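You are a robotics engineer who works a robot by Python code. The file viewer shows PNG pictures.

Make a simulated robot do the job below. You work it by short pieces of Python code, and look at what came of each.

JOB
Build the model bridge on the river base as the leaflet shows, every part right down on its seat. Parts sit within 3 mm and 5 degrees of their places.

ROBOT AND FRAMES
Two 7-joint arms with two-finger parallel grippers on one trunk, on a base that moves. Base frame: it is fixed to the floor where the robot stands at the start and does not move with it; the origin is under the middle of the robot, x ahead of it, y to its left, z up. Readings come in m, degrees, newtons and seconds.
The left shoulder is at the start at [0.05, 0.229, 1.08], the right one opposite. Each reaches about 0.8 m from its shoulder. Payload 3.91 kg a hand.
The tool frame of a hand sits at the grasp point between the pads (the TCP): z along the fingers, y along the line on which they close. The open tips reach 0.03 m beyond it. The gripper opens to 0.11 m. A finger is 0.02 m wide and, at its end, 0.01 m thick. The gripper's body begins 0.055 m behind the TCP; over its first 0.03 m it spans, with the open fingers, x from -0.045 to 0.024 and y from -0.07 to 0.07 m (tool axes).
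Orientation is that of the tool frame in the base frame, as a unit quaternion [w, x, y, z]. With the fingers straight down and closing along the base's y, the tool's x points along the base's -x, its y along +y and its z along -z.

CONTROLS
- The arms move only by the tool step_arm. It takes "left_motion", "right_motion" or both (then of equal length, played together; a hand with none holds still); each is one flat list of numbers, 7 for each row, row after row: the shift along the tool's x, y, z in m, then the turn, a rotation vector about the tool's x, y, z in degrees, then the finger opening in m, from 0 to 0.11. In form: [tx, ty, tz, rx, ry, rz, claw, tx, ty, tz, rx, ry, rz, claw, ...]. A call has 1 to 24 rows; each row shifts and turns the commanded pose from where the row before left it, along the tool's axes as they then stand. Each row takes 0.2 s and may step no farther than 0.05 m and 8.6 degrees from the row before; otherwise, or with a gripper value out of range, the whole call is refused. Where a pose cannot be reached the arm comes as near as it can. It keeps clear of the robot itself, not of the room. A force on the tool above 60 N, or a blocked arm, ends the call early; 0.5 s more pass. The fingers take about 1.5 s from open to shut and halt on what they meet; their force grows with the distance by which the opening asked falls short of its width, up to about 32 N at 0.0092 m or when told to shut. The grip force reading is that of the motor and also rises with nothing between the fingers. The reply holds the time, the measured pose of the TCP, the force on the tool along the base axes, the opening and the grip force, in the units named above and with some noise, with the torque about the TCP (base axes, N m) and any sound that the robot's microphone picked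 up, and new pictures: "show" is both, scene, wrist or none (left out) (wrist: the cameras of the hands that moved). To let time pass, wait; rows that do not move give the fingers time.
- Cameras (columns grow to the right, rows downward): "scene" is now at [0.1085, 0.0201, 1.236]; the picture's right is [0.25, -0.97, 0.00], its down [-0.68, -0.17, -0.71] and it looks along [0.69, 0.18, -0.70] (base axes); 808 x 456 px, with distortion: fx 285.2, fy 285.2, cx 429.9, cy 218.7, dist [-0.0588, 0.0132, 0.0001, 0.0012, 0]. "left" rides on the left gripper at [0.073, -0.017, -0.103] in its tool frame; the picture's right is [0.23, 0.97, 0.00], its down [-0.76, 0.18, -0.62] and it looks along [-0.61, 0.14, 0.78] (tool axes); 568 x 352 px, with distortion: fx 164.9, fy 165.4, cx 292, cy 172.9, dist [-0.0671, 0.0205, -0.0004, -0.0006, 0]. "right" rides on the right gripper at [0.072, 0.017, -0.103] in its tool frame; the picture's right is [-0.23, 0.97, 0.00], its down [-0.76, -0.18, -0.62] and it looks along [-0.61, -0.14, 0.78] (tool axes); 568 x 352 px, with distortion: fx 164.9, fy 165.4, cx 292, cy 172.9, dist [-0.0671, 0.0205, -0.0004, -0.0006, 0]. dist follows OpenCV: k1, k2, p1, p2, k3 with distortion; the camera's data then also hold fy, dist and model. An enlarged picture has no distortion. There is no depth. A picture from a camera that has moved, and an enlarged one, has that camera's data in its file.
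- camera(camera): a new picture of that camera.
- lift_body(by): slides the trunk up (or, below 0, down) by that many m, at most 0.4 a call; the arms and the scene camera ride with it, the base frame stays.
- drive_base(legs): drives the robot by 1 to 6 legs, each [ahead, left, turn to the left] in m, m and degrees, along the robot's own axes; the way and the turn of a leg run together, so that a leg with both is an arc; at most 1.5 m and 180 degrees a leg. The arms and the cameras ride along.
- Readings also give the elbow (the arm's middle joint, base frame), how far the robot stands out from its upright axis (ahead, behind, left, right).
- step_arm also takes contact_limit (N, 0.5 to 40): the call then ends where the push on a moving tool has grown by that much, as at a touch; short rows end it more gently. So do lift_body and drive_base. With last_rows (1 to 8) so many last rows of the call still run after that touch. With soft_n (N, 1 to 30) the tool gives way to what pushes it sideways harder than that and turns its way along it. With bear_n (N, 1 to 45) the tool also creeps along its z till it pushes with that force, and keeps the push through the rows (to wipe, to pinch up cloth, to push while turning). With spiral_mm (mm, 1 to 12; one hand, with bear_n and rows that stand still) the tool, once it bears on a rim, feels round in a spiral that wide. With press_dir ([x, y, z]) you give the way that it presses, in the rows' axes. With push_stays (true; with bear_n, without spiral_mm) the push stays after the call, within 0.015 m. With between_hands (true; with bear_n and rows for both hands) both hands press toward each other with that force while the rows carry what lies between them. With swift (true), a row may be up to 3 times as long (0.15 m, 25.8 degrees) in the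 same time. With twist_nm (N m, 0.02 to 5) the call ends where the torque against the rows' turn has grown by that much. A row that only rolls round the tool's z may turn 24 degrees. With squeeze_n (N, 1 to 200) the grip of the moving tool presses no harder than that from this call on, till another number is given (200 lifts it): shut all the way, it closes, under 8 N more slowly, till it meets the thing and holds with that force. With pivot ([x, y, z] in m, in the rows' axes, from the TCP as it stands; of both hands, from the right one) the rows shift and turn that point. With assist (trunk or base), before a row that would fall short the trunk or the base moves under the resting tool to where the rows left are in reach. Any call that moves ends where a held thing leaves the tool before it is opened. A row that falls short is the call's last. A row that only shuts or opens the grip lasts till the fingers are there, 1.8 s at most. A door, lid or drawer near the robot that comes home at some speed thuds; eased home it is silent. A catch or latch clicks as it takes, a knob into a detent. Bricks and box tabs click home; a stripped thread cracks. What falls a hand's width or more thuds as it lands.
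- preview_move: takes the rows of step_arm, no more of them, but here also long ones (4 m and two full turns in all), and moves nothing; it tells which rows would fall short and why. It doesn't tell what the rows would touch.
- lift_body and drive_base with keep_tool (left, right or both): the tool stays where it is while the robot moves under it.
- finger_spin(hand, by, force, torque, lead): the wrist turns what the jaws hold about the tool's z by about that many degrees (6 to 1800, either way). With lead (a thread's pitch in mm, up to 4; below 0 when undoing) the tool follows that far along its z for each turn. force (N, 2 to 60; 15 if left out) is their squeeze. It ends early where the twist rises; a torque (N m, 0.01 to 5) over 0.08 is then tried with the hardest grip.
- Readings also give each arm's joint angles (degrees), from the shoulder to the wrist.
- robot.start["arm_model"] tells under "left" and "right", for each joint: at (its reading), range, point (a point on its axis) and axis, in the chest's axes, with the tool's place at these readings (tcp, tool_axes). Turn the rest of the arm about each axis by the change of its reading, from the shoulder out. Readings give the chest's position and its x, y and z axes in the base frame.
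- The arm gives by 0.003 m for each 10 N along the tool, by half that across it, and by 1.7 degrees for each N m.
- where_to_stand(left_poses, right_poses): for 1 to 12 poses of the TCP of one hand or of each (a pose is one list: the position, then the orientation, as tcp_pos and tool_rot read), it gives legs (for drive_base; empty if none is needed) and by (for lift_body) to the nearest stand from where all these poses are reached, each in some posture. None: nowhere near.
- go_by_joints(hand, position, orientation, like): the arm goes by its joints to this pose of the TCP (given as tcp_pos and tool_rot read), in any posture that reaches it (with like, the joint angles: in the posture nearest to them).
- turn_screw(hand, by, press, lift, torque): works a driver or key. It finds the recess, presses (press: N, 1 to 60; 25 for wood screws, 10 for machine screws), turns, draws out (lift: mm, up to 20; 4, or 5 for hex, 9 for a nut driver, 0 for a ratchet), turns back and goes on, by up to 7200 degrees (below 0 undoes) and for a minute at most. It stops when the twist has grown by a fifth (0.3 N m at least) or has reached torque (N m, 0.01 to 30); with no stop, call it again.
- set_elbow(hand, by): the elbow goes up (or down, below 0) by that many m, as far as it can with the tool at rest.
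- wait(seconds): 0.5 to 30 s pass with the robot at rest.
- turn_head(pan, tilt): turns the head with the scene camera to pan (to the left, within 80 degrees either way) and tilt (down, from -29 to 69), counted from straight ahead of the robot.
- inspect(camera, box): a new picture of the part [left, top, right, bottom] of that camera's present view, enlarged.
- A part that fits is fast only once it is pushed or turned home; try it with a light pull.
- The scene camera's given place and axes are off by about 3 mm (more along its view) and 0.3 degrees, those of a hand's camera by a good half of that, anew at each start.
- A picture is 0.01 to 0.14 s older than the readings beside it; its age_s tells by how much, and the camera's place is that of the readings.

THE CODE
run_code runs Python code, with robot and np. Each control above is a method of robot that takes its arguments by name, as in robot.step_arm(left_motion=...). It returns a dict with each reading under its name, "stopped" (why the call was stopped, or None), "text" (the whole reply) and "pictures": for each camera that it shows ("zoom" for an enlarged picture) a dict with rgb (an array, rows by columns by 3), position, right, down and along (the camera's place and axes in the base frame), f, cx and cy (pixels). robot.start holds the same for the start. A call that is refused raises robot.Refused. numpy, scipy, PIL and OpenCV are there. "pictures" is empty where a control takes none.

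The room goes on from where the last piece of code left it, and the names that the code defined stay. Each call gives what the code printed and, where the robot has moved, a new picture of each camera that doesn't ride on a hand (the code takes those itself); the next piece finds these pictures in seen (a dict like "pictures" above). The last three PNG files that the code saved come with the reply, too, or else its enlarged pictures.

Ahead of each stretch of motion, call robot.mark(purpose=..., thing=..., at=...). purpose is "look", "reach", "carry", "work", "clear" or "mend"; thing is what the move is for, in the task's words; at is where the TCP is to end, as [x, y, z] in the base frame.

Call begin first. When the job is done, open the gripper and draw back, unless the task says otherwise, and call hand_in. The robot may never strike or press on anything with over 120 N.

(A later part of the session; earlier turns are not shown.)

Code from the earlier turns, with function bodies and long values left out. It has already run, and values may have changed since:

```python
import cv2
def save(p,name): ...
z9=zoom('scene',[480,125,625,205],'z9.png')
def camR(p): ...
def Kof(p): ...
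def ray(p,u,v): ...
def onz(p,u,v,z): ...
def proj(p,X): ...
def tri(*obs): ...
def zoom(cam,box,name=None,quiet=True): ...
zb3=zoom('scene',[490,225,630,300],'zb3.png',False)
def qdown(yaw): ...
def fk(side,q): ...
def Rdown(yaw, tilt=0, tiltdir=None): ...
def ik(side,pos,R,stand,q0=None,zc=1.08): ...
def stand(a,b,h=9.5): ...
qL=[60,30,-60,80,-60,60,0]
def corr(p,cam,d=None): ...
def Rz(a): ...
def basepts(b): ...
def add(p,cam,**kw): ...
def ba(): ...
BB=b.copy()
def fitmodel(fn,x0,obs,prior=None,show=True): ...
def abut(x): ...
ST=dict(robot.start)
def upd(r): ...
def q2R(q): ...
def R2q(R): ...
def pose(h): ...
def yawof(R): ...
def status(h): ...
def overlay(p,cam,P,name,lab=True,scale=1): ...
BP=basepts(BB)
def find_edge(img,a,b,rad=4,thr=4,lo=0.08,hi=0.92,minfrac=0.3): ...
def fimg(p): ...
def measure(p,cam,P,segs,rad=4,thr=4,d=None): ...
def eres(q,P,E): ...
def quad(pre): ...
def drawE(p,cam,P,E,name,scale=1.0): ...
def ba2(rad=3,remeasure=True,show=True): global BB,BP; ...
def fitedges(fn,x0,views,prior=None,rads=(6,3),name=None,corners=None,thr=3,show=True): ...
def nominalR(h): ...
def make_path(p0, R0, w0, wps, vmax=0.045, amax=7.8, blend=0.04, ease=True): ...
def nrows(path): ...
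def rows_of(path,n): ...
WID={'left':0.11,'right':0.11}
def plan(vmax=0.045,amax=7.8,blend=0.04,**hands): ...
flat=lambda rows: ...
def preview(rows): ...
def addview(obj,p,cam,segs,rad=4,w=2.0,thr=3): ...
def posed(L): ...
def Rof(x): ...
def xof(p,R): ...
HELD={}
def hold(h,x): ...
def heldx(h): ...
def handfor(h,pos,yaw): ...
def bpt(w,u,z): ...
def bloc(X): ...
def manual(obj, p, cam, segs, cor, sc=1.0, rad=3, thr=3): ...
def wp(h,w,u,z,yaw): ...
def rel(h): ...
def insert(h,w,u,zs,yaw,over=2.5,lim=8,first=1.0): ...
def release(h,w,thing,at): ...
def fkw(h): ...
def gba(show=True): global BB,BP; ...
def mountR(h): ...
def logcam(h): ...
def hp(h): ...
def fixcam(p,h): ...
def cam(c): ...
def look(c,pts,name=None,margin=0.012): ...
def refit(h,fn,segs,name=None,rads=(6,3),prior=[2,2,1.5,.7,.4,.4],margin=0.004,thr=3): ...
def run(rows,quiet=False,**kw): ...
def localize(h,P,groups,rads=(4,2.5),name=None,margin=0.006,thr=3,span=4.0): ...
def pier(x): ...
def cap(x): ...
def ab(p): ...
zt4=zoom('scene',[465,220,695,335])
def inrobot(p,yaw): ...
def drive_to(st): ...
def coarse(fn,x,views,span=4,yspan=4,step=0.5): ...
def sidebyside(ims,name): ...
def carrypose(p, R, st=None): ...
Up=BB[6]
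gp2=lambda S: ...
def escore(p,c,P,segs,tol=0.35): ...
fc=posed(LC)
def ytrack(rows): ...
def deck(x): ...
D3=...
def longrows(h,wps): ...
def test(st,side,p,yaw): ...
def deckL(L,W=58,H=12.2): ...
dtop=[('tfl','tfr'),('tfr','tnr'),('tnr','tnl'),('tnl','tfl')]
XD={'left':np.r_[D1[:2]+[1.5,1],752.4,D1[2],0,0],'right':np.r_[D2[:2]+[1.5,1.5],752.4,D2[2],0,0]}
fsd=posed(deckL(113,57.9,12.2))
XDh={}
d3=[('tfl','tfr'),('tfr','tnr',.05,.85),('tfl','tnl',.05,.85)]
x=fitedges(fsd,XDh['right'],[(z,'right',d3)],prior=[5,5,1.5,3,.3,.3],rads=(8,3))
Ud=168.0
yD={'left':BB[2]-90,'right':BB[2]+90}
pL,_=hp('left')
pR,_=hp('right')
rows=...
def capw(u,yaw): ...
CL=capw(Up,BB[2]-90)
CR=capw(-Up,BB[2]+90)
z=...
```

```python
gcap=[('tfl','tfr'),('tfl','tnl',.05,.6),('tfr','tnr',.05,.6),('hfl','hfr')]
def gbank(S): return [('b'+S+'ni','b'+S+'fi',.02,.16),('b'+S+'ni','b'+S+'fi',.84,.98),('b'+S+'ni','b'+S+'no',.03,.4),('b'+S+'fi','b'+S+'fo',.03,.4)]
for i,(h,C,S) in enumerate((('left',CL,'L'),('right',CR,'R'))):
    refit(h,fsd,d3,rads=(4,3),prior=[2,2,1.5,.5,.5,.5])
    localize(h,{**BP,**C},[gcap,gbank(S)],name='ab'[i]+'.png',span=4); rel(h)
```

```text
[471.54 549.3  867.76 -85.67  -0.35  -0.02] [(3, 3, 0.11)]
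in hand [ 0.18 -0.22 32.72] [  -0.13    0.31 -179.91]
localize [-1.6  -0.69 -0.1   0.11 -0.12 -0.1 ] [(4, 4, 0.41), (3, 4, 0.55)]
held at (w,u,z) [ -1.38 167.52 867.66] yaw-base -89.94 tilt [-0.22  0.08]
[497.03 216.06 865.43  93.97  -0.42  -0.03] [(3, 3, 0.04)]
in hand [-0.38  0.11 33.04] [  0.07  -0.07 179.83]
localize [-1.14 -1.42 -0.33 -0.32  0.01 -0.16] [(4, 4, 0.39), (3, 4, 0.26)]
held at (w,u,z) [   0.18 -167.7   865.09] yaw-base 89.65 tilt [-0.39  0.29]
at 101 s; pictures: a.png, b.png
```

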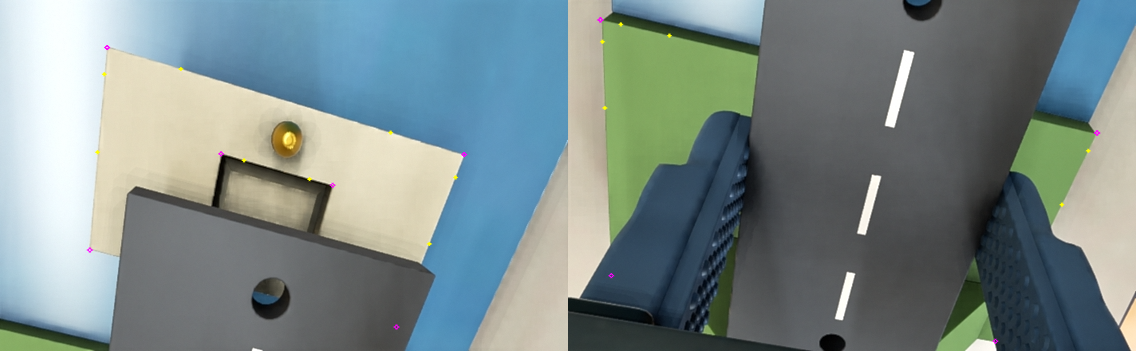

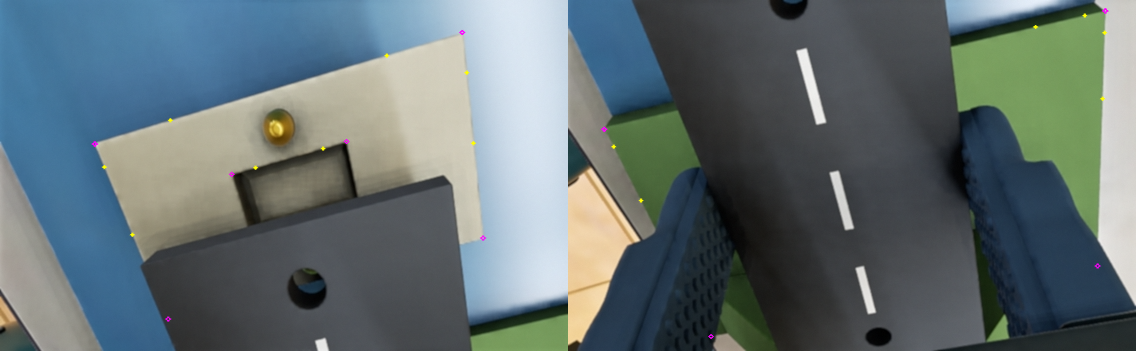

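```python
ZD=847.4
def laydeck(h,s,yaw):
    rows=plan(vmax=0.005,blend=0.001,**{h:[wp(h,0,s*(Ud-1.5),863,yaw),wp(h,0,s*(Ud-1.4),858,yaw),wp(h,0,s*(Ud-0.3),854,yaw),wp(h,0,s*(Ud-0.2),ZD-2,yaw)]})
    return run(rows,contact_limit=6)
r=laydeck('left',1,yD['left'])
localize('left',{**BP,**CL},[gcap,gbank('L')],name='a.png',span=4); refit('left',fsd,d3,rads=(4,3),prior=[2,2,1.5,.5,.5,.5]); rel('left')
XDL=xof(bpt(0,Ud,ZD),Rz(BB[2]-90))
zs=look('scene',list(fsd(XDL).values()),margin=0.02); overlay(zs,'scene',fsd(XDL),'b.png',False)
```

```text
left p [473.9 549.2 879.3] yaw 94.46 z-axis [ 0.0059 -0.0054 -1.    ] F [-0.3, 0.6, 0.0] M [-0.02, 0.02, -0.04] w 0.0568 gf 31.7 q [75.9, 106.8, -81.1, 111.1, -87.6, 84.0, -85.2] elb [0.1752, 0.5352, 1.0948] stop None t 102.3
localize [-2.55  0.14  0.31  0.08 -0.14 -0.14] [(4, 4, 0.32), (4, 4, 0.64)]
[471.74 549.2  846.95 -85.68   0.29   0.05] [(3, 3, 0.02)]
in hand [ 0.23 -0.3  32.5 ] [  -0.14    0.32 -179.96]
held at (w,u,z) [  0.38 167.92 846.95] yaw-base -89.84 tilt [0.29 0.05]
at 102 s; pictures: scene, a.png, b.png
```

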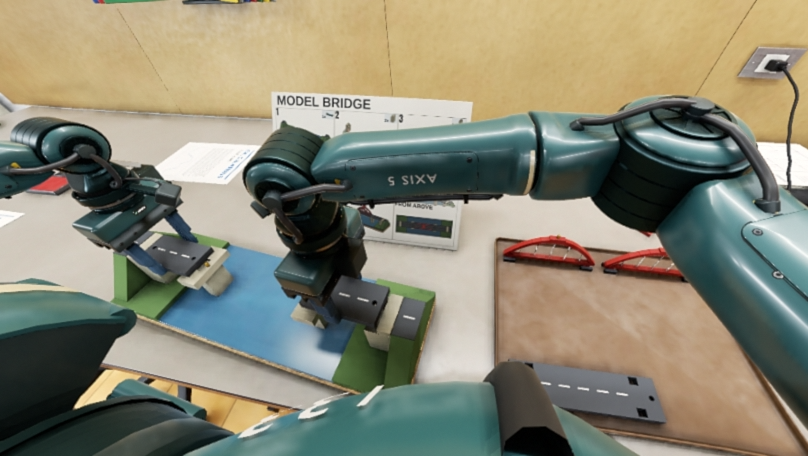

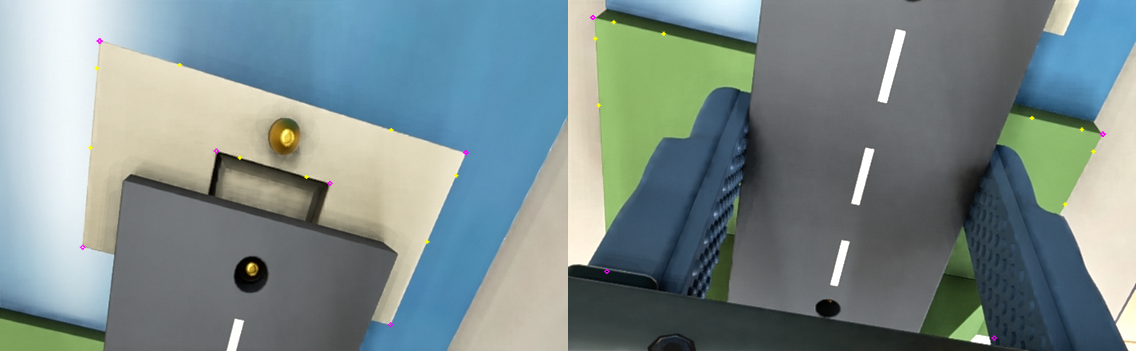

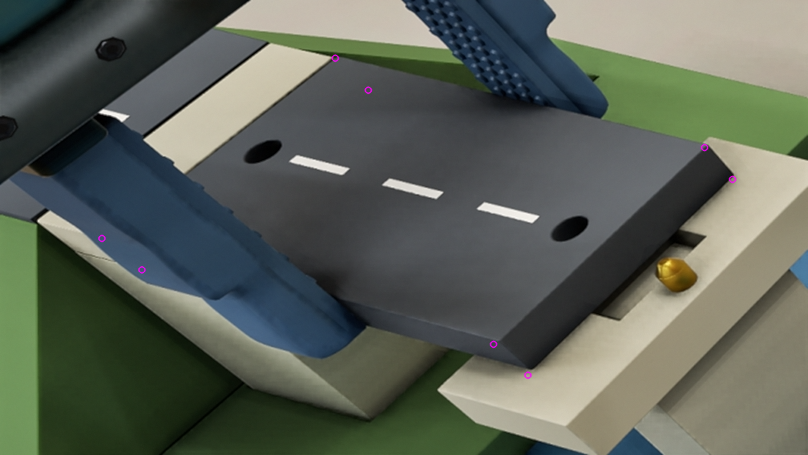

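```python
localize('right',{**BP,**CR},[gcap,gbank('R')],span=4); rel('right')
robot.mark(purpose='carry',thing='right short deck',at=list(wp('right',0,-Ud,ZD,yD['right'])[0]))
r=laydeck('right',-1,yD['right'])
localize('right',{**BP,**CR},[gcap,gbank('R')],name='a.png',span=4); refit('right',fsd,d3,rads=(4,3),prior=[2,2,1.5,.5,.5,.5]); rel('right')
XDR=xof(bpt(0,-Ud,ZD),Rz(BB[2]+90))
zs=look('scene',list(fsd(XDR).values()),margin=0.02); overlay(zs,'scene',fsd(XDR),'b.png',False)
```

```text
localize [-1.16 -1.29 -0.35 -0.42  0.   -0.09] [(4, 4, 0.38), (3, 4, 0.23)]
held at (w,u,z) [   0.32 -167.92  865.29] yaw-base 89.62 tilt [-0.34  0.36]
right p [497.  218.3 880.3] yaw -85.22 z-axis [-0.0001  0.0028 -1.    ] F [0.3, 0.7, 3.7] M [-0.21, -0.17, 0.04] w 0.057 gf 31.6 q [95.4, -20.3, -95.3, 83.9, -84.2, 83.3, 13.0] elb [0.5728, -0.0744, 1.103] stop None t 103.7
localize [-0.98 -2.04 -0.74 -0.53  0.11  0.05] [(4, 4, 0.19), (4, 4, 0.24)]
[496.33 214.37 847.38  94.65   0.21   0.26] [(3, 3, 0.03)]
in hand [-0.34  0.12 33.03] [  0.06  -0.12 179.82]
held at (w,u,z) [   0.63 -167.81  847.38] yaw-base 90.49 tilt [0.21 0.26]
at 104 s; pictures: scene, a.png, b.png
```

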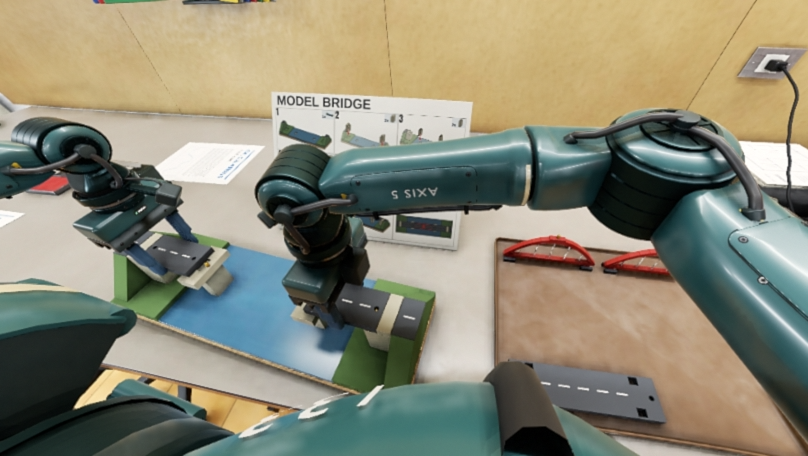

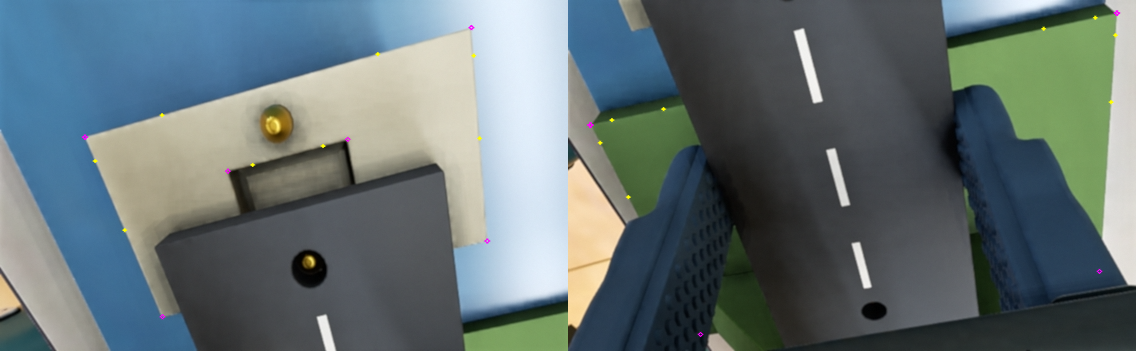

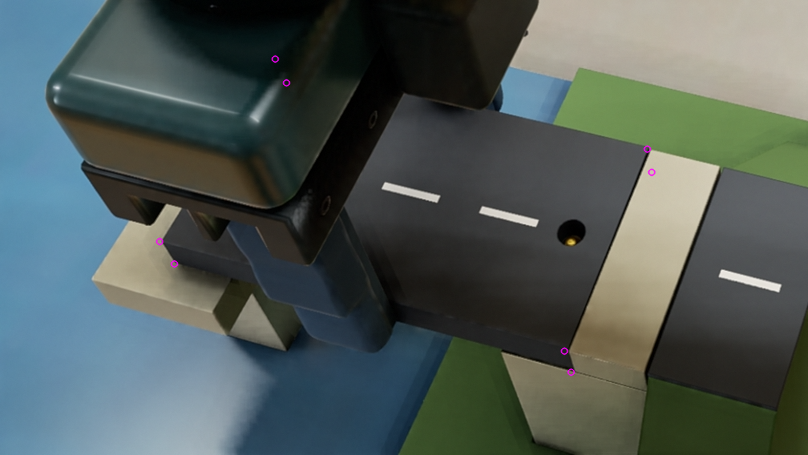

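```python
def ldeckL():
    P=deckL(218,57.9,12.2)
    for s,S in((1,'f'),(-1,'n')):
        for t,T in((1,'l'),(-1,'r')):
            for a,A in((1,'o'),(-1,'i')):
                for b,Bq in((1,'o'),(-1,'i')): P['s'+S+T+A+Bq]=(s*(78+a*6.4),t*(21+b*5.4),12.2)
    return P
LLD=ldeckL(); fld=posed(LLD)
def sq(pre): return [(pre+'ii',pre+'io'),(pre+'io',pre+'oo'),(pre+'oo',pre+'oi'),(pre+'oi',pre+'ii')]
XL=np.r_[D3[:2]+[2,1],752.6,D3[2],0,0]
pL,_=hp('left'); pR,_=hp('right')
robot.mark(purpose='clear',thing='short decks',at=list(pL+[0,0,0.05]))
r=upd(robot.step_arm(left_motion=[0,0,0,0,0,0,0.074],right_motion=[0,0,0,0,0,0,0.074])); WID.update(left=0.074,right=0.074); HELD.clear()
gl=(Rof(XL)@[-20,0,33]+XL[:3])/1000
pb,Rb=inrobot([0.36,-0.49,0.94],-65)
rows=plan(blend=0.04,left=[(pL+[0,0,0.06],None,None),(np.array([0.51,0.0,0.935]),Rdown(98),None),(gl+[0,0,0.08],Rdown(XL[3]),0.072),(gl+[0,0,0.03],None,None)],right=[(pR+[0,0,0.06],None,None),(pb,Rb,0.078)]); preview(rows); ytrack(rows)
print(ik('left',gl,Rdown(XL[3]),ST['robot x, y, heading'],qL))
```

```text
preview 20 rows: every row is in reach
min distance of the hands 0.265
(array([  75.,  -21.,  -98.,   79., -103.,   85.,   17.]), 0.0, array([0.54, 0.13, 1.01]))
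at 105 s; pictures: scene
```

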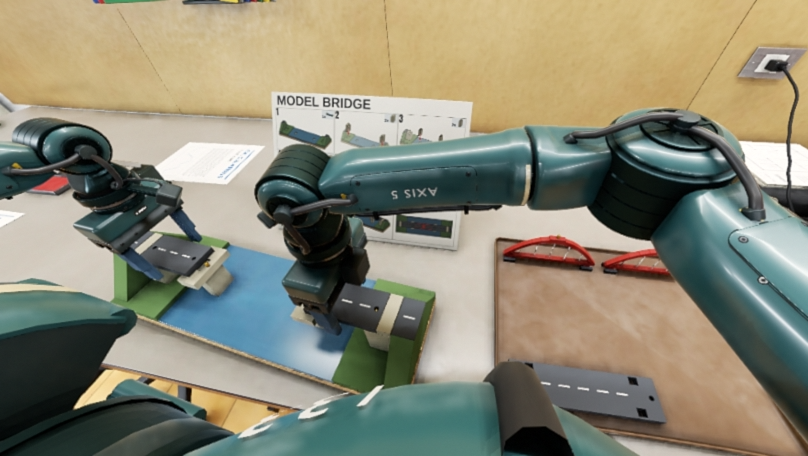

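```python
robot.mark(purpose='reach',thing='long deck',at=list(gl))
r=run(rows)
z=look('left',[fld(XL)[k] for k in('tnl','tnr')]+[(Rof(XL)@[70,s*45,12]+XL[:3])/1000 for s in(1,-1)],margin=0.015); overlay(z,'left',fld(XL),'a.png',False,1.4)
lds=[('tnl','tnr'),('tnl','tfl',.03,.45),('tnr','tfr',.03,.45)]
vs=[(z,'left',lds)]; x=coarse(fld,XL,vs,4,0,0.5); XLh=fitedges(fld,x,vs,prior=[5,5,1.5,3,.1,.1],rads=(4,3),name='b.png')
```

```text
left p [ 524.8 -163.4  813. ] yaw 100.14 z-axis [-0.0059  0.0023 -1.    ] F [0.4, 0.2, 0.3] M [0.03, -0.02, 0.01] w 0.0721 gf 0.2 q [80.5, -19.5, -96.9, 82.9, -98.1, 85.4, 19.3] elb [0.5538, 0.1343, 1.0304] stop None t 109.8
right p [ 626.9 -449.3  931.4] yaw -60.51 z-axis [-0.0012  0.0099 -1.    ] F [-0.2, 0.1, -0.5] M [0.01, 0.0, 0.03] w 0.0781 gf 0.1 q [90.7, 89.9, -83.2, 104.5, -87.4, 97.1, -100.5] elb [0.3382, -0.5276, 1.0826] stop None t 109.8
[ 521.72 -145.21  751.32  100.06   -0.     -0.01] [(3, 3, 0.07)]
at 110 s; pictures: scene, a.png, b.png
```

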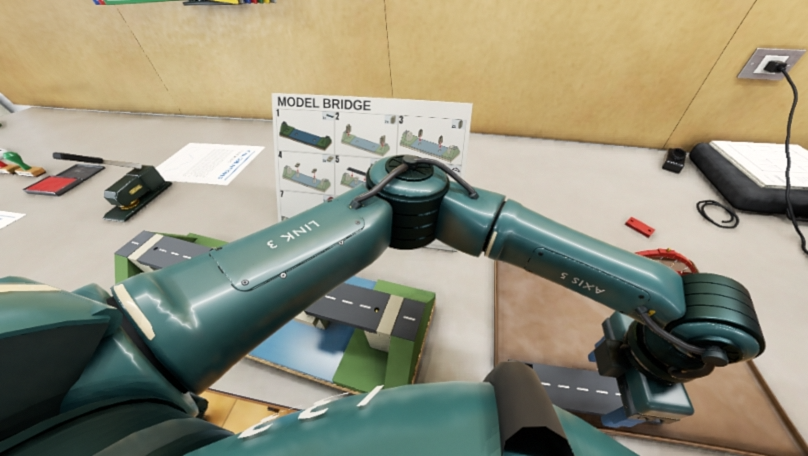

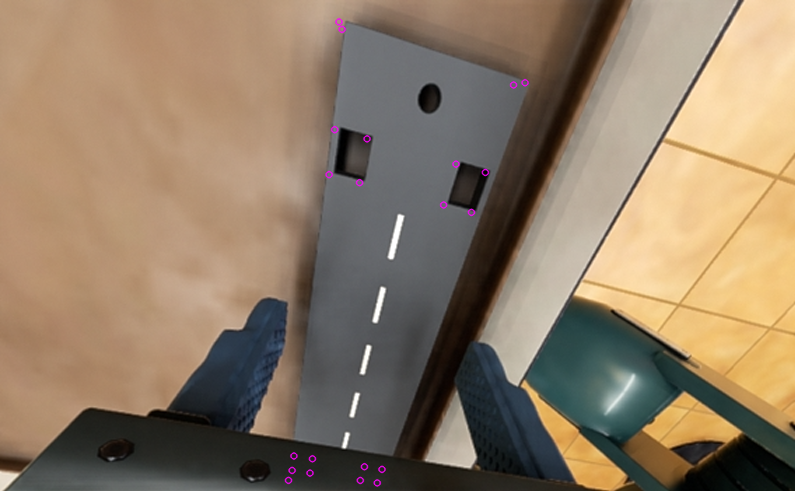

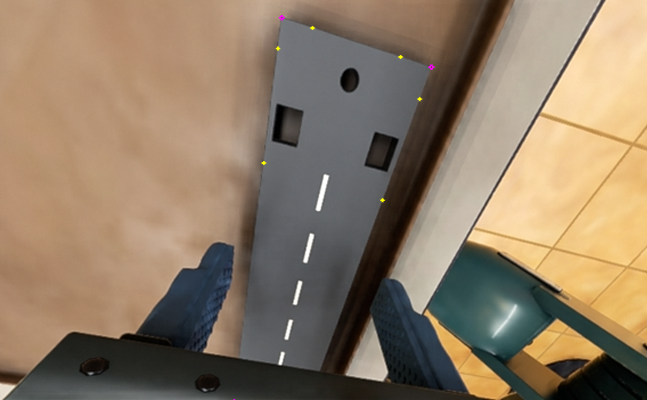

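```python
x=XLh; W=lambda a,b,c:(Rof(x)@[a,b,c]+x[:3])/1000
z=look('left',[W(-60,25,12),W(-60,56,12),W(-10,25,12),W(-10,56,12)],margin=0.002)
overlay(z,'left',{str(b):W(-45,b,12.2) for b in range(29,58,4)},'a.png',True,1.5)
q=corr(z,'left'); bs=np.arange(27,58,1.0); uv=proj(q,[W(-45,b,12.2) for b in bs]); im=fimg(z)
print([(b,int(im[int(round(v)),int(round(u))].mean())) for b,(u,v) in zip(bs,uv) if 0<=u<567 and 0<=v<350])
overlay(zb3,'scene',{str(b):(Rz(D3[2])@[-20,b,12.2]+[D3[0],D3[1],752.3])/1000 for b in range(29,58,4)},'b.png',True)
```

```text
[(np.float64(27.0), 91), (np.float64(28.0), 91), (np.float64(29.0), 74), (np.float64(30.0), 46), (np.float64(31.0), 37), (np.float64(32.0), 41), (np.float64(33.0), 43), (np.float64(34.0), 45), (np.float64(35.0), 46), (np.float64(36.0), 44), (np.float64(37.0), 40), (np.float64(38.0), 35), (np.float64(39.0), 30), (np.float64(40.0), 28), (np.float64(41.0), 23), (np.float64(42.0), 18), (np.float64(43.0), 13), (np.float64(44.0), 15), (np.float64(45.0), 19), (np.float64(46.0), 27), (np.float64(47.0), 69), (np.float64(48.0), 104), (np.float64(49.0), 125), (np.float64(50.0), 134), (np.float64(51.0), 144), (np.float64(52.0), 151), (np.float64(53.0), 157), (np.float64(54.0), 159), (np.float64(55.0), 164), (np.float64(56.0), 168), (np.float64(57.0), 170)]
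at 110 s; pictures: a.png, b.png
```

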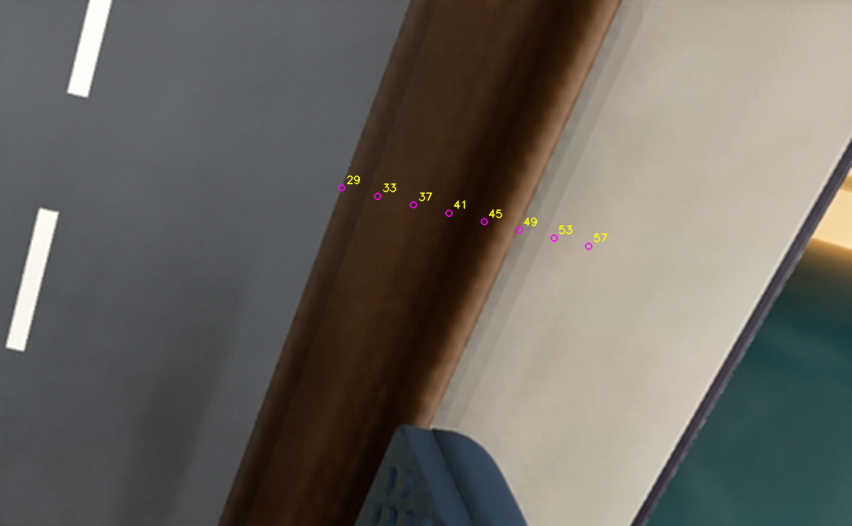

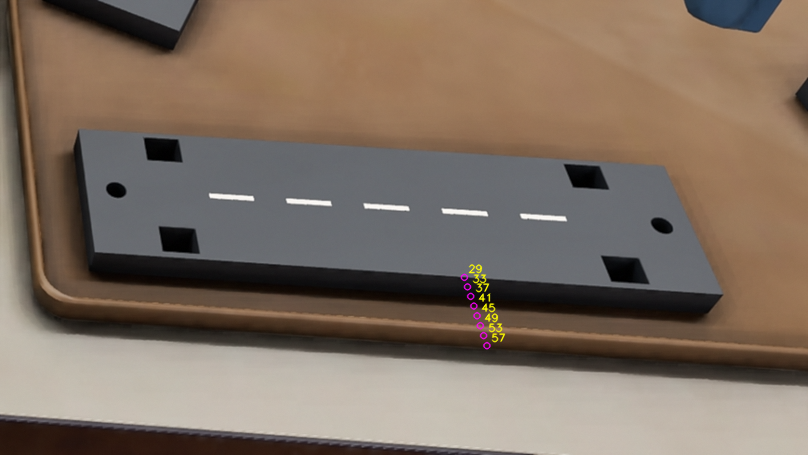

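```python
g=(Rof(XLh)@[-20,0,33]+XLh[:3])/1000
rows=plan(vmax=0.008,blend=0.002,left=[(g+[0,0,0.022],Rdown(XLh[3]),0.065),(g,None,0.065)])
for rw in rows['left']: rw[6]=0.065
r=run(rows,contact_limit=4)
assert not r['stopped']
r=run({'left':[[0,0,0,0,0,0,0.0]]})
z=look('left',[fld(XLh)[k] for k in('tnl','tnr')]+[(Rof(XLh)@[20,s*30,12]+XLh[:3])/1000 for s in(1,-1)],margin=0.005)
lds=[('tnl','tnr'),('tnl','tfl',.03,.38),('tnr','tfr',.03,.38),('tnl','tfl',.45,.6),('tnr','tfr',.45,.6)]
vs=[(z,'left',lds)]; x=coarse(fld,XLh,vs,3,0,0.5); x=fitedges(fld,x,vs,prior=[5,5,1.5,3,.2,.2],rads=(4,3),name='b.png'); hold('left',x); XLg=x.copy(); zLg=z
```

```text
left p [ 526.1 -164.7  785.6] yaw 100.23 z-axis [ 0.0059 -0.0023 -1.    ] F [-0.5, -0.4, 0.1] M [0.0, 0.01, -0.03] w 0.0648 gf 0.1 q [78.0, -20.0, -100.2, 81.1, -100.7, 82.3, 18.8] elb [0.55, 0.1308, 1.0159] stop None t 111.6
left p [ 526.5 -164.4  785.1] yaw 100.23 z-axis [ 0.0059 -0.0023 -1.    ] F [-0.2, -0.1, 1.0] M [0.0, 0.01, 0.01] w 0.0571 gf 31.7 q [77.9, -19.9, -100.2, 81.1, -100.7, 82.3, 18.8] elb [0.5512, 0.1332, 1.0163] stop None t 112.7
[ 522.48 -144.41  751.62  100.29    0.01    0.01] [(5, 5, 0.14)]
in hand [-20.95  -0.03  33.18] [ 0.25 -0.24  0.05]
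at 113 s; pictures: scene, b.png
```

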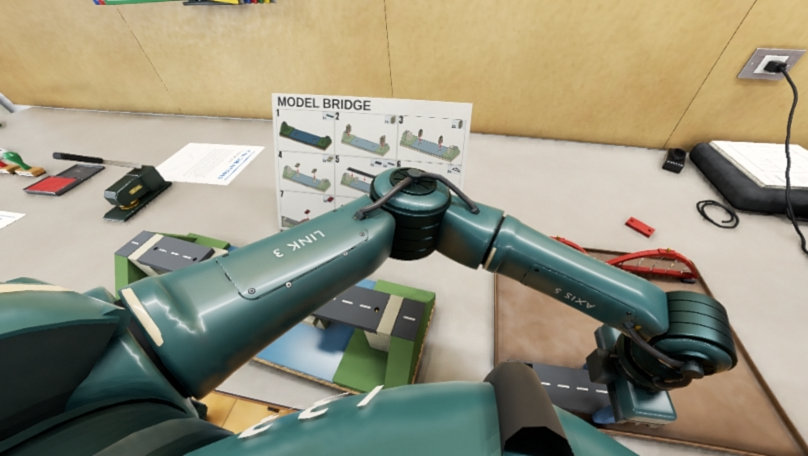

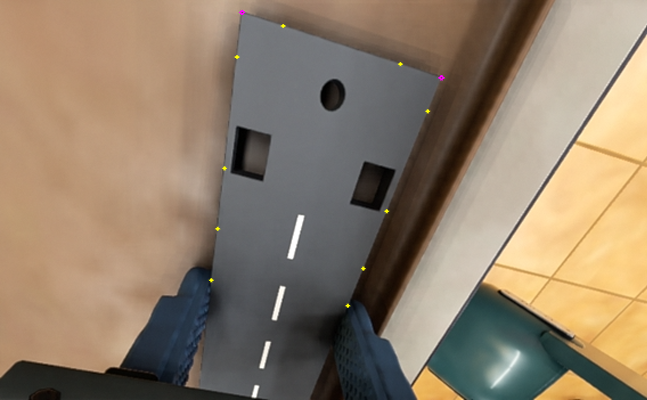

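```python
def sqfit(x):
    P={}
    for t,T in((1,'l'),(-1,'r')):
        for a,A in((1,'o'),(-1,'i')):
            for b,Bq in((1,'o'),(-1,'i')): P['sn'+T+A+Bq]=(Rof(XLg)@[-(x[0]+a*x[2]),t*(x[1]+b*x[3]),12.2]+XLg[:3])/1000
    return P
SQ=fitedges(sqfit,[78,21,6.4,5.4],[(zLg,'left',sq('snl')+sq('snr'))],prior=[2,2,2,2],rads=(3,2),name='a.png')
yLD=BB[2]+90
pL,_=hp('left')
rows=plan(blend=0.04,left=[(pL+[0,0,0.145],None,0),wp('left',2,-30,893,yLD),wp('left',2,0,884,yLD),wp('left',2,0,868,yLD)]); preview(rows)
robot.mark(purpose='carry',thing='long deck',at=list(wp('left',0,0,ZD,yLD)[0]))
r=run(rows)
DR=fsd(xof(bpt(0,-Ud,ZD),Rz(BB[2]+90))); DL=fsd(xof(bpt(0,Ud,ZD),Rz(BB[2]-90)))
z=look('left',list(CR.values())+[bpt(0,-30,880)],margin=0.012); overlay(z,'left',{**CR,**{'d'+k:v for k,v in DR.items()},**{'x'+k:v for k,v in fld(heldx('left')).items() if k[0]=='t'}},'b.png',False,1.4)
zs=look('scene',list(CR.values())+list(CL.values())+[bpt(0,0,900)],margin=0.012); overlay(zs,'scene',{**CR,**CL,**{'x'+k:v for k,v in fld(heldx('left')).items() if k[0]=='t'}},'c.png',False)
```

```text
[78.16 21.04  6.57  5.6 ] [(8, 8, 0.29)]
preview 17 rows: every row is in reach
left p [490.5 363.2 902.9] yaw 93.97 z-axis [ 0.0059 -0.0055 -1.    ] F [-0.6, 0.1, -1.0] M [-0.03, -0.03, 0.02] w 0.0571 gf 31.8 q [77.9, 92.1, -74.3, 137.4, -87.0, 91.7, -44.7] elb [0.2543, 0.5457, 1.0794] stop None t 116.5
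at 117 s; pictures: scene, a.png, b.png, c.png
```

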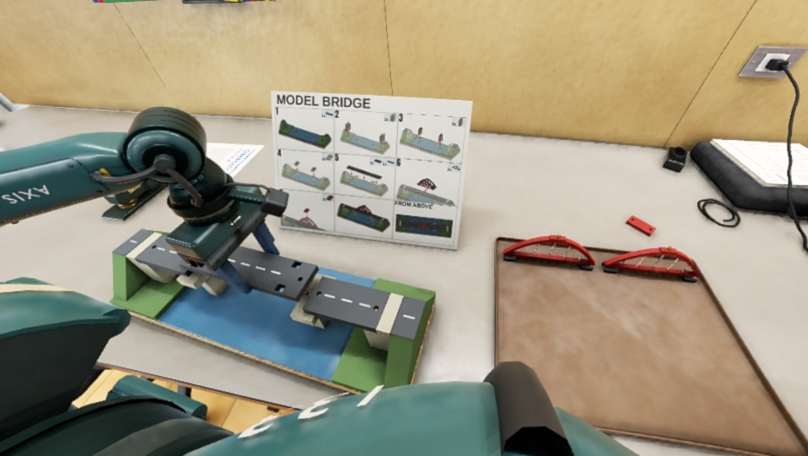

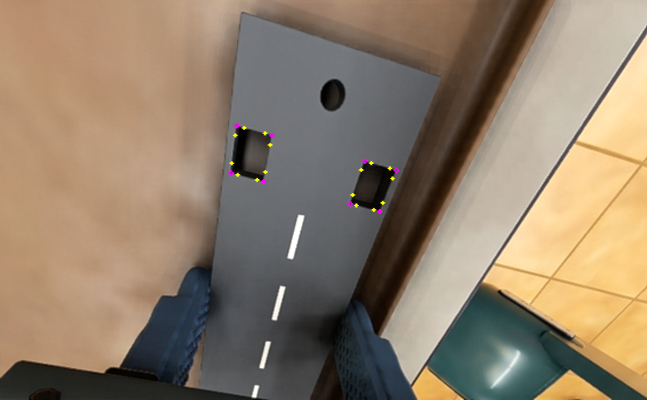

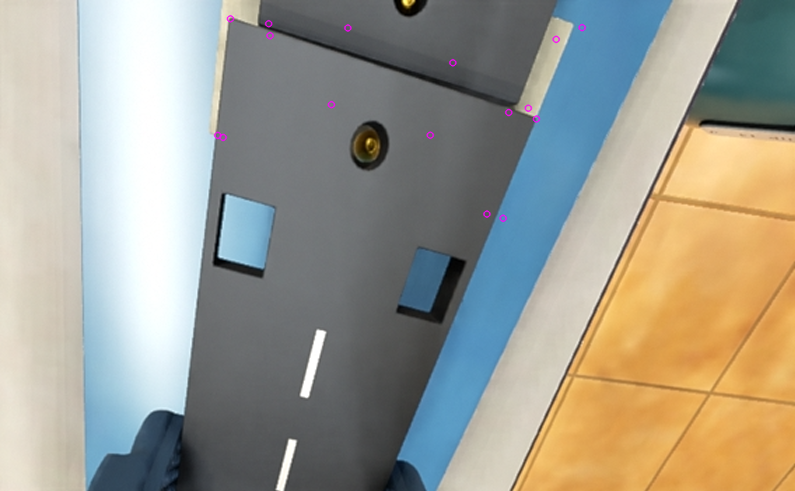

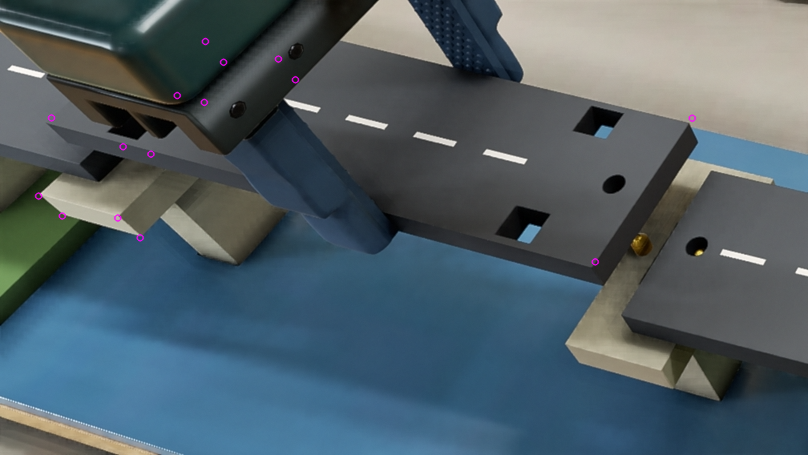

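```python
WP={'wn0':bpt(-BB[16],-120,BB[3]),'wn1':bpt(-BB[16],20,BB[3]),'wf0':bpt(BB[16],-120,BB[3]),'wf1':bpt(BB[16],20,BB[3])}
ALLP={**BP,**WP,**CR,**{'d'+k:v for k,v in DR.items()}}
refit('left',fld,lds,rads=(4,3),prior=[2,2,1.5,.5,.6,.6])
gmid=[[('tfl','tnl',.55,.95),('tfr','tnr',.05,.8),('tnl','tnr',.02,.1),('dtfl','dtnl',.02,.14),('dtfr','dtnr',.02,.12),('dtfl','dtfr')],[('wn0','wn1'),('wf0','wf1')]]
localize('left',ALLP,gmid,name='a.png',span=5); rel('left')
xs=fitedges(fld,heldx('left'),[(zs,'scene',[('tnl','tnr'),('tnl','tfl',.03,.3),('tnl','tfl',.8,.98),('tnr','tfr',.03,.25),('tnr','tfr',.4,.55),('bnl','bfl',.03,.3),('bnl','bfl',.7,.95)])],prior=[2,2,.7,1,.3,.5],rads=(6,3),name='b.png'); print(bloc(xs[:3]/1000),xs[3]-BB[2])
```

```text
[489.23 383.48 869.57  94.04  -0.02   0.27] [(5, 5, 0.1)]
in hand [-20.74  -0.26  33.05] [ 0.28 -0.07  0.09]
localize [-2.11 -0.99  0.46  0.01  0.02  0.1 ] [(3, 6, 0.42), (2, 2, 0.91)]
held at (w,u,z) [  3.58   0.54 870.03] yaw-base 89.98 tilt [0.   0.25]
[486.89 383.26 869.47  94.03  -0.01   0.15] [(7, 7, 0.2)]
[  3.46     1.3154 869.4741] 89.87188231193697
at 117 s; pictures: a.png, b.png
```

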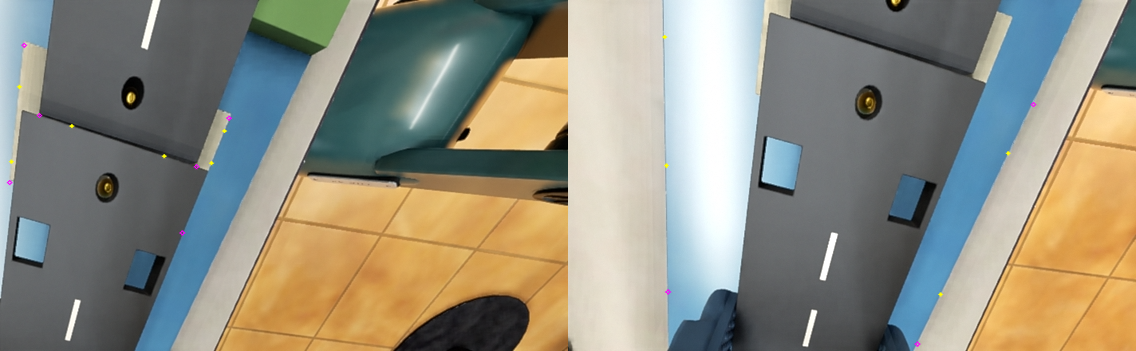

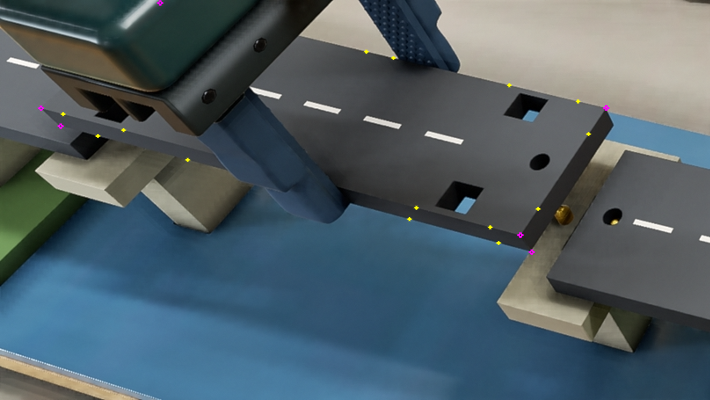

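```python
rows=plan(vmax=0.005,blend=0.001,left=[wp('left',0.2,-0.3,864,yLD+0.05),wp('left',0.2,-0.3,ZD-2,yLD+0.05)])
r=run(rows,contact_limit=6)
XLD=xof(bpt(0,0,ZD),Rz(yLD))
zs=look('scene',list(CR.values())+list(CL.values())+[bpt(0,0,880)],margin=0.012); overlay(zs,'scene',{k:v for k,v in fld(XLD).items() if k[0]=='t'},'c.png',False)
z=look('left',list(CR.values())+[bpt(0,-30,860)],'b.png',margin=0.012); rel('left')
```

```text
STOPPED stopped in row 7 (left hand): the force on the tool changed by as much as was asked; the commanded pose now lies on the row's line, as far along as the tool got
left p [486.3 361.4 879.4] yaw 93.97 z-axis [ 0.0043 -0.0013 -1.    ] F [-1.0, -0.9, 0.6] M [-0.12, 0.0, 0.0] w 0.0571 gf 32.2 q [74.7, 92.3, -76.7, 138.3, -91.2, 88.0, -44.1] elb [0.2523, 0.547, 1.0764] stop stopped in row 7 (left hand): the force on the tool changed by as much as was asked; the commanded pose now lies on the row's line, as far along as the tool got t 118.8
held at (w,u,z) [  1.68  -0.07 846.39] yaw-base 89.85 tilt [ 0.06 -0.03]
at 119 s; pictures: scene, c.png, b.png
```

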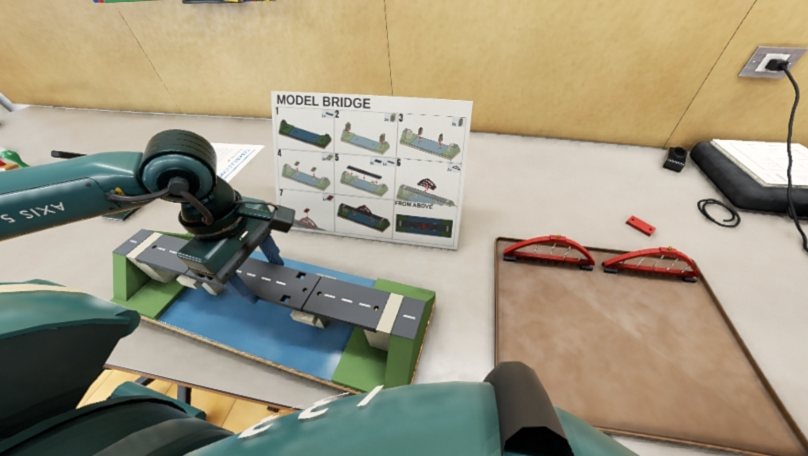

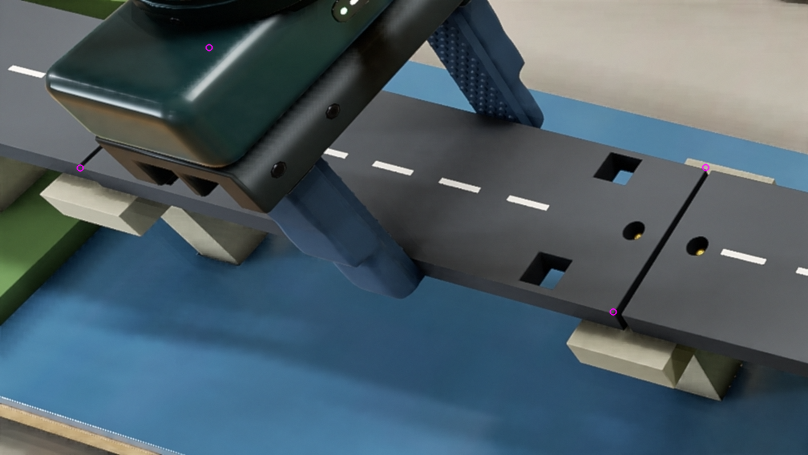

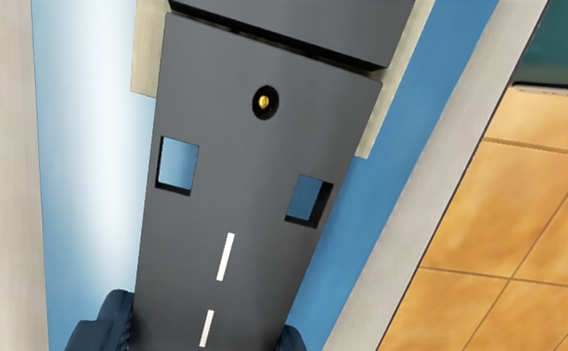

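```python
zA1=zoom('scene',[498,228,600,276],'a.png'); zA2=zoom('scene',[596,238,704,290],'b.png'); zA3=zoom('scene',[572,250,628,282],'c.png')
```

```text
at 119 s; pictures: a.png, b.png, c.png
```

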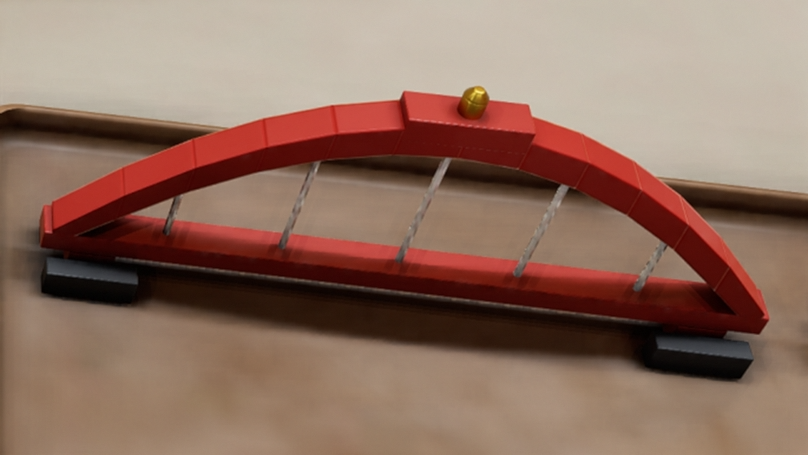

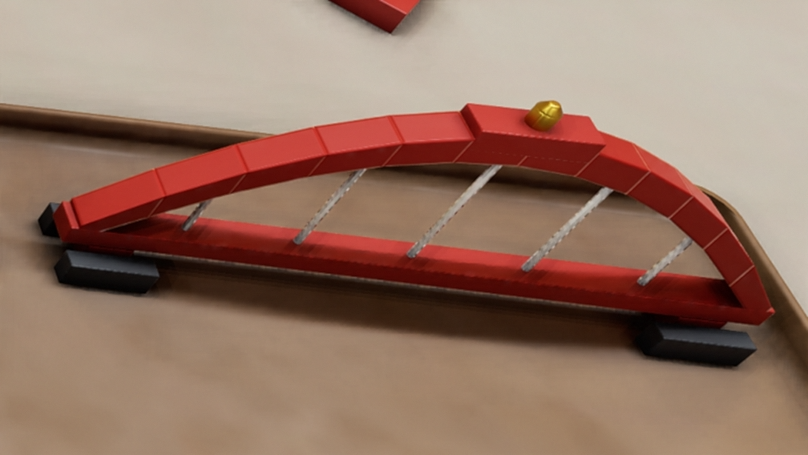

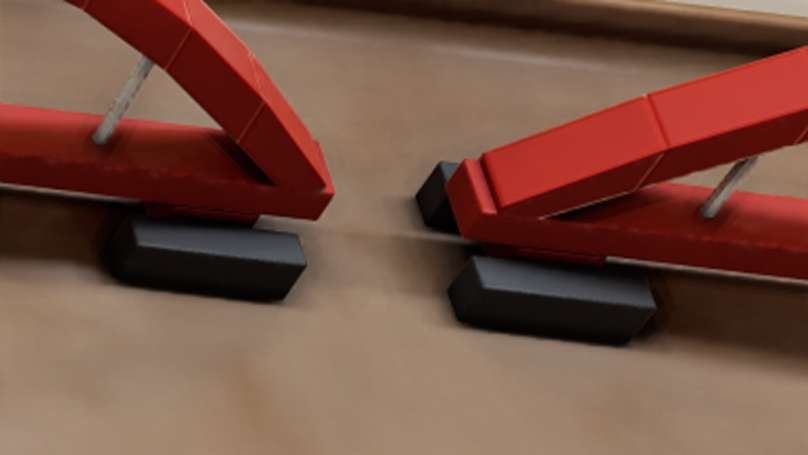

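```python
def archL(Lt,ht,zb,zt,Lc,hc,zc):
    P={}
    for s,S in((1,'f'),(-1,'n')):
        for t,T in((1,'l'),(-1,'r')):
            P['c'+S+T]=(s*Lc,t*hc,zc); P['t'+S+T]=(s*Lt,t*ht,zt); P['b'+S+T]=(s*Lt,t*ht,zb); P['k'+S+T]=(s*Lc,t*hc,zc-10)
    return P
ZTR=752.9
def arch(x): return posed(archL(*x[3:]))(np.r_[x[0],x[1],ZTR,x[2],0,0])
AR=fitmodel(arch,[752,-87,100,88,6,10,17,15,6,72],[(zA1,'scene',dict(cfr=(404,91),cnr=(528,105),cnl=(535,134),cfl=(408,121),tnl=(768,321),bnl=(759,333),bfl=(41,246))),
  (z9,'scene',dict(cfr=(265,233),cnr=(329,235),cnl=(332,248),cfl=(266,246),tnl=(461,357),bnl=(457,366),tfl=(78,337),bfl=(77,347))),
  (zt4,'scene',dict(cfr=(193,82),cnr=(246,91),cnl=(247,103),cfl=(192,94),tnl=(356,194),bnl=(351,201))),
  (zA3,'scene',dict(tnl=(335,192),bnl=(317,220),tnr=(320,141)))],prior=[20,20,10,5,2,3,3,3,2,10])
AR2=fitmodel(arch,np.r_[787,-277,AR[2:]],[(zA2,'scene',dict(cfr=(467,103),cnr=(588,116),cnl=(606,146),cfl=(481,133),tnl=(775,312),bnl=(760,325),tfr=(62,202),tfl=(72,229),bfl=(61,239))),(zA3,'scene',dict(tfr=(462,160),tfl=(480,212),bfl=(463,238)))],prior=[20,20,10]+[.3]*7)
overlay(zA1,'scene',arch(AR),'a.png',False)
ga=np.array([AR[0]+1.5,AR[1]+1,ZTR+AR[9]+8])/1000
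p0,_=hp('left')
rows0=plan(blend=0.04,left=[(p0+[0,0,0.055],None,0.074),(np.array([0.60,0.08,0.935]),None,0.055),(ga+[0,0,0.085],Rdown(AR[2]),0.036),(ga+[0,0,0.042],None,None),(ga,None,None)]); preview(rows0)
```

```text
[755.3 -81.2  99.9  91.9   4.7  10.8  17.3  14.8   4.9  75.7] rms 0.78
[ 790.8 -282.3  100.1   92.1    4.7   10.9   17.1   14.9    5.    75.8] rms 0.65
preview 16 rows: every row is in reach
at 119 s; pictures: scene, a.png
```

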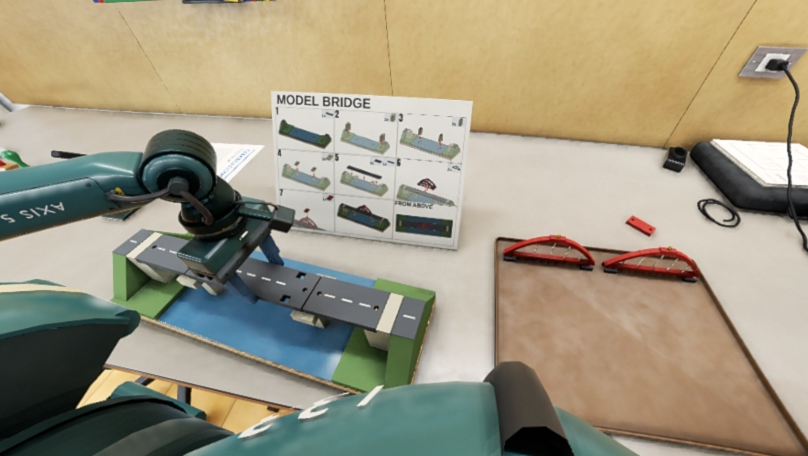

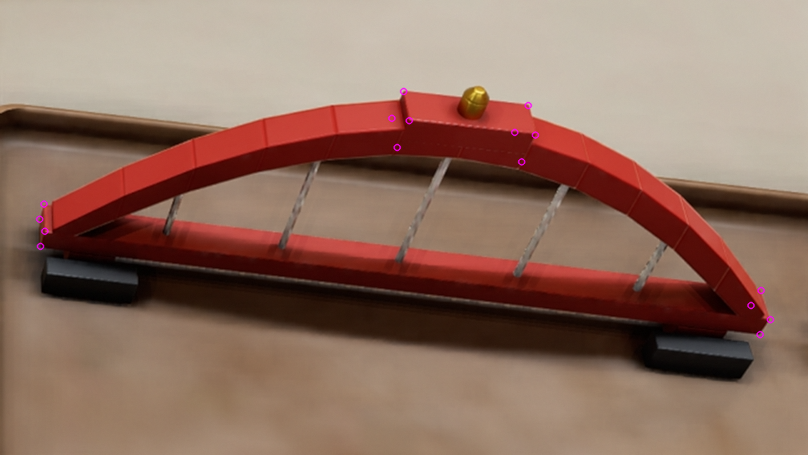

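```python
LA=archL(92,5,10.6,17.2,15,5,75.7); fa=posed(LA)
XA=np.r_[AR[0]+1.5,AR[1]+1,ZTR,AR[2],0,0]
release('left',0.074,'long deck',p0+[0,0,0.055])
rows=plan(blend=0.04,left=[(p0+[0,0,0.055],None,0.074),(np.array([0.60,0.08,0.935]),None,0.055),(ga+[0,0,0.085],Rdown(AR[2]),0.036),(ga+[0,0,0.042],None,None)])
robot.mark(purpose='reach',thing='first arch',at=list(ga))
r=run(rows)
z=look('left',[fa(XA)[k] for k in LA if k[1]=='n' or k[0]=='c'],margin=0.01); overlay(z,'left',fa(XA),'a.png',False,1.5)
z2=look('left',[fa(XA)[k] for k in LA if k[0] in 'ck'],margin=0.006); overlay(z2,'left',fa(XA),'b.png',False,1.2)
```

```text
left p [756.6 -80.3 877. ] yaw 99.82 z-axis [ 0. -0. -1.] F [0.2, 0.1, 0.1] M [0.0, 0.03, 0.02] w 0.0361 gf 0.0 q [87.7, -16.8, -86.5, 41.1, -94.7, 91.0, -26.5] elb [0.5636, 0.1503, 1.0632] stop None t 123.1
at 123 s; pictures: scene, a.png, b.png
```

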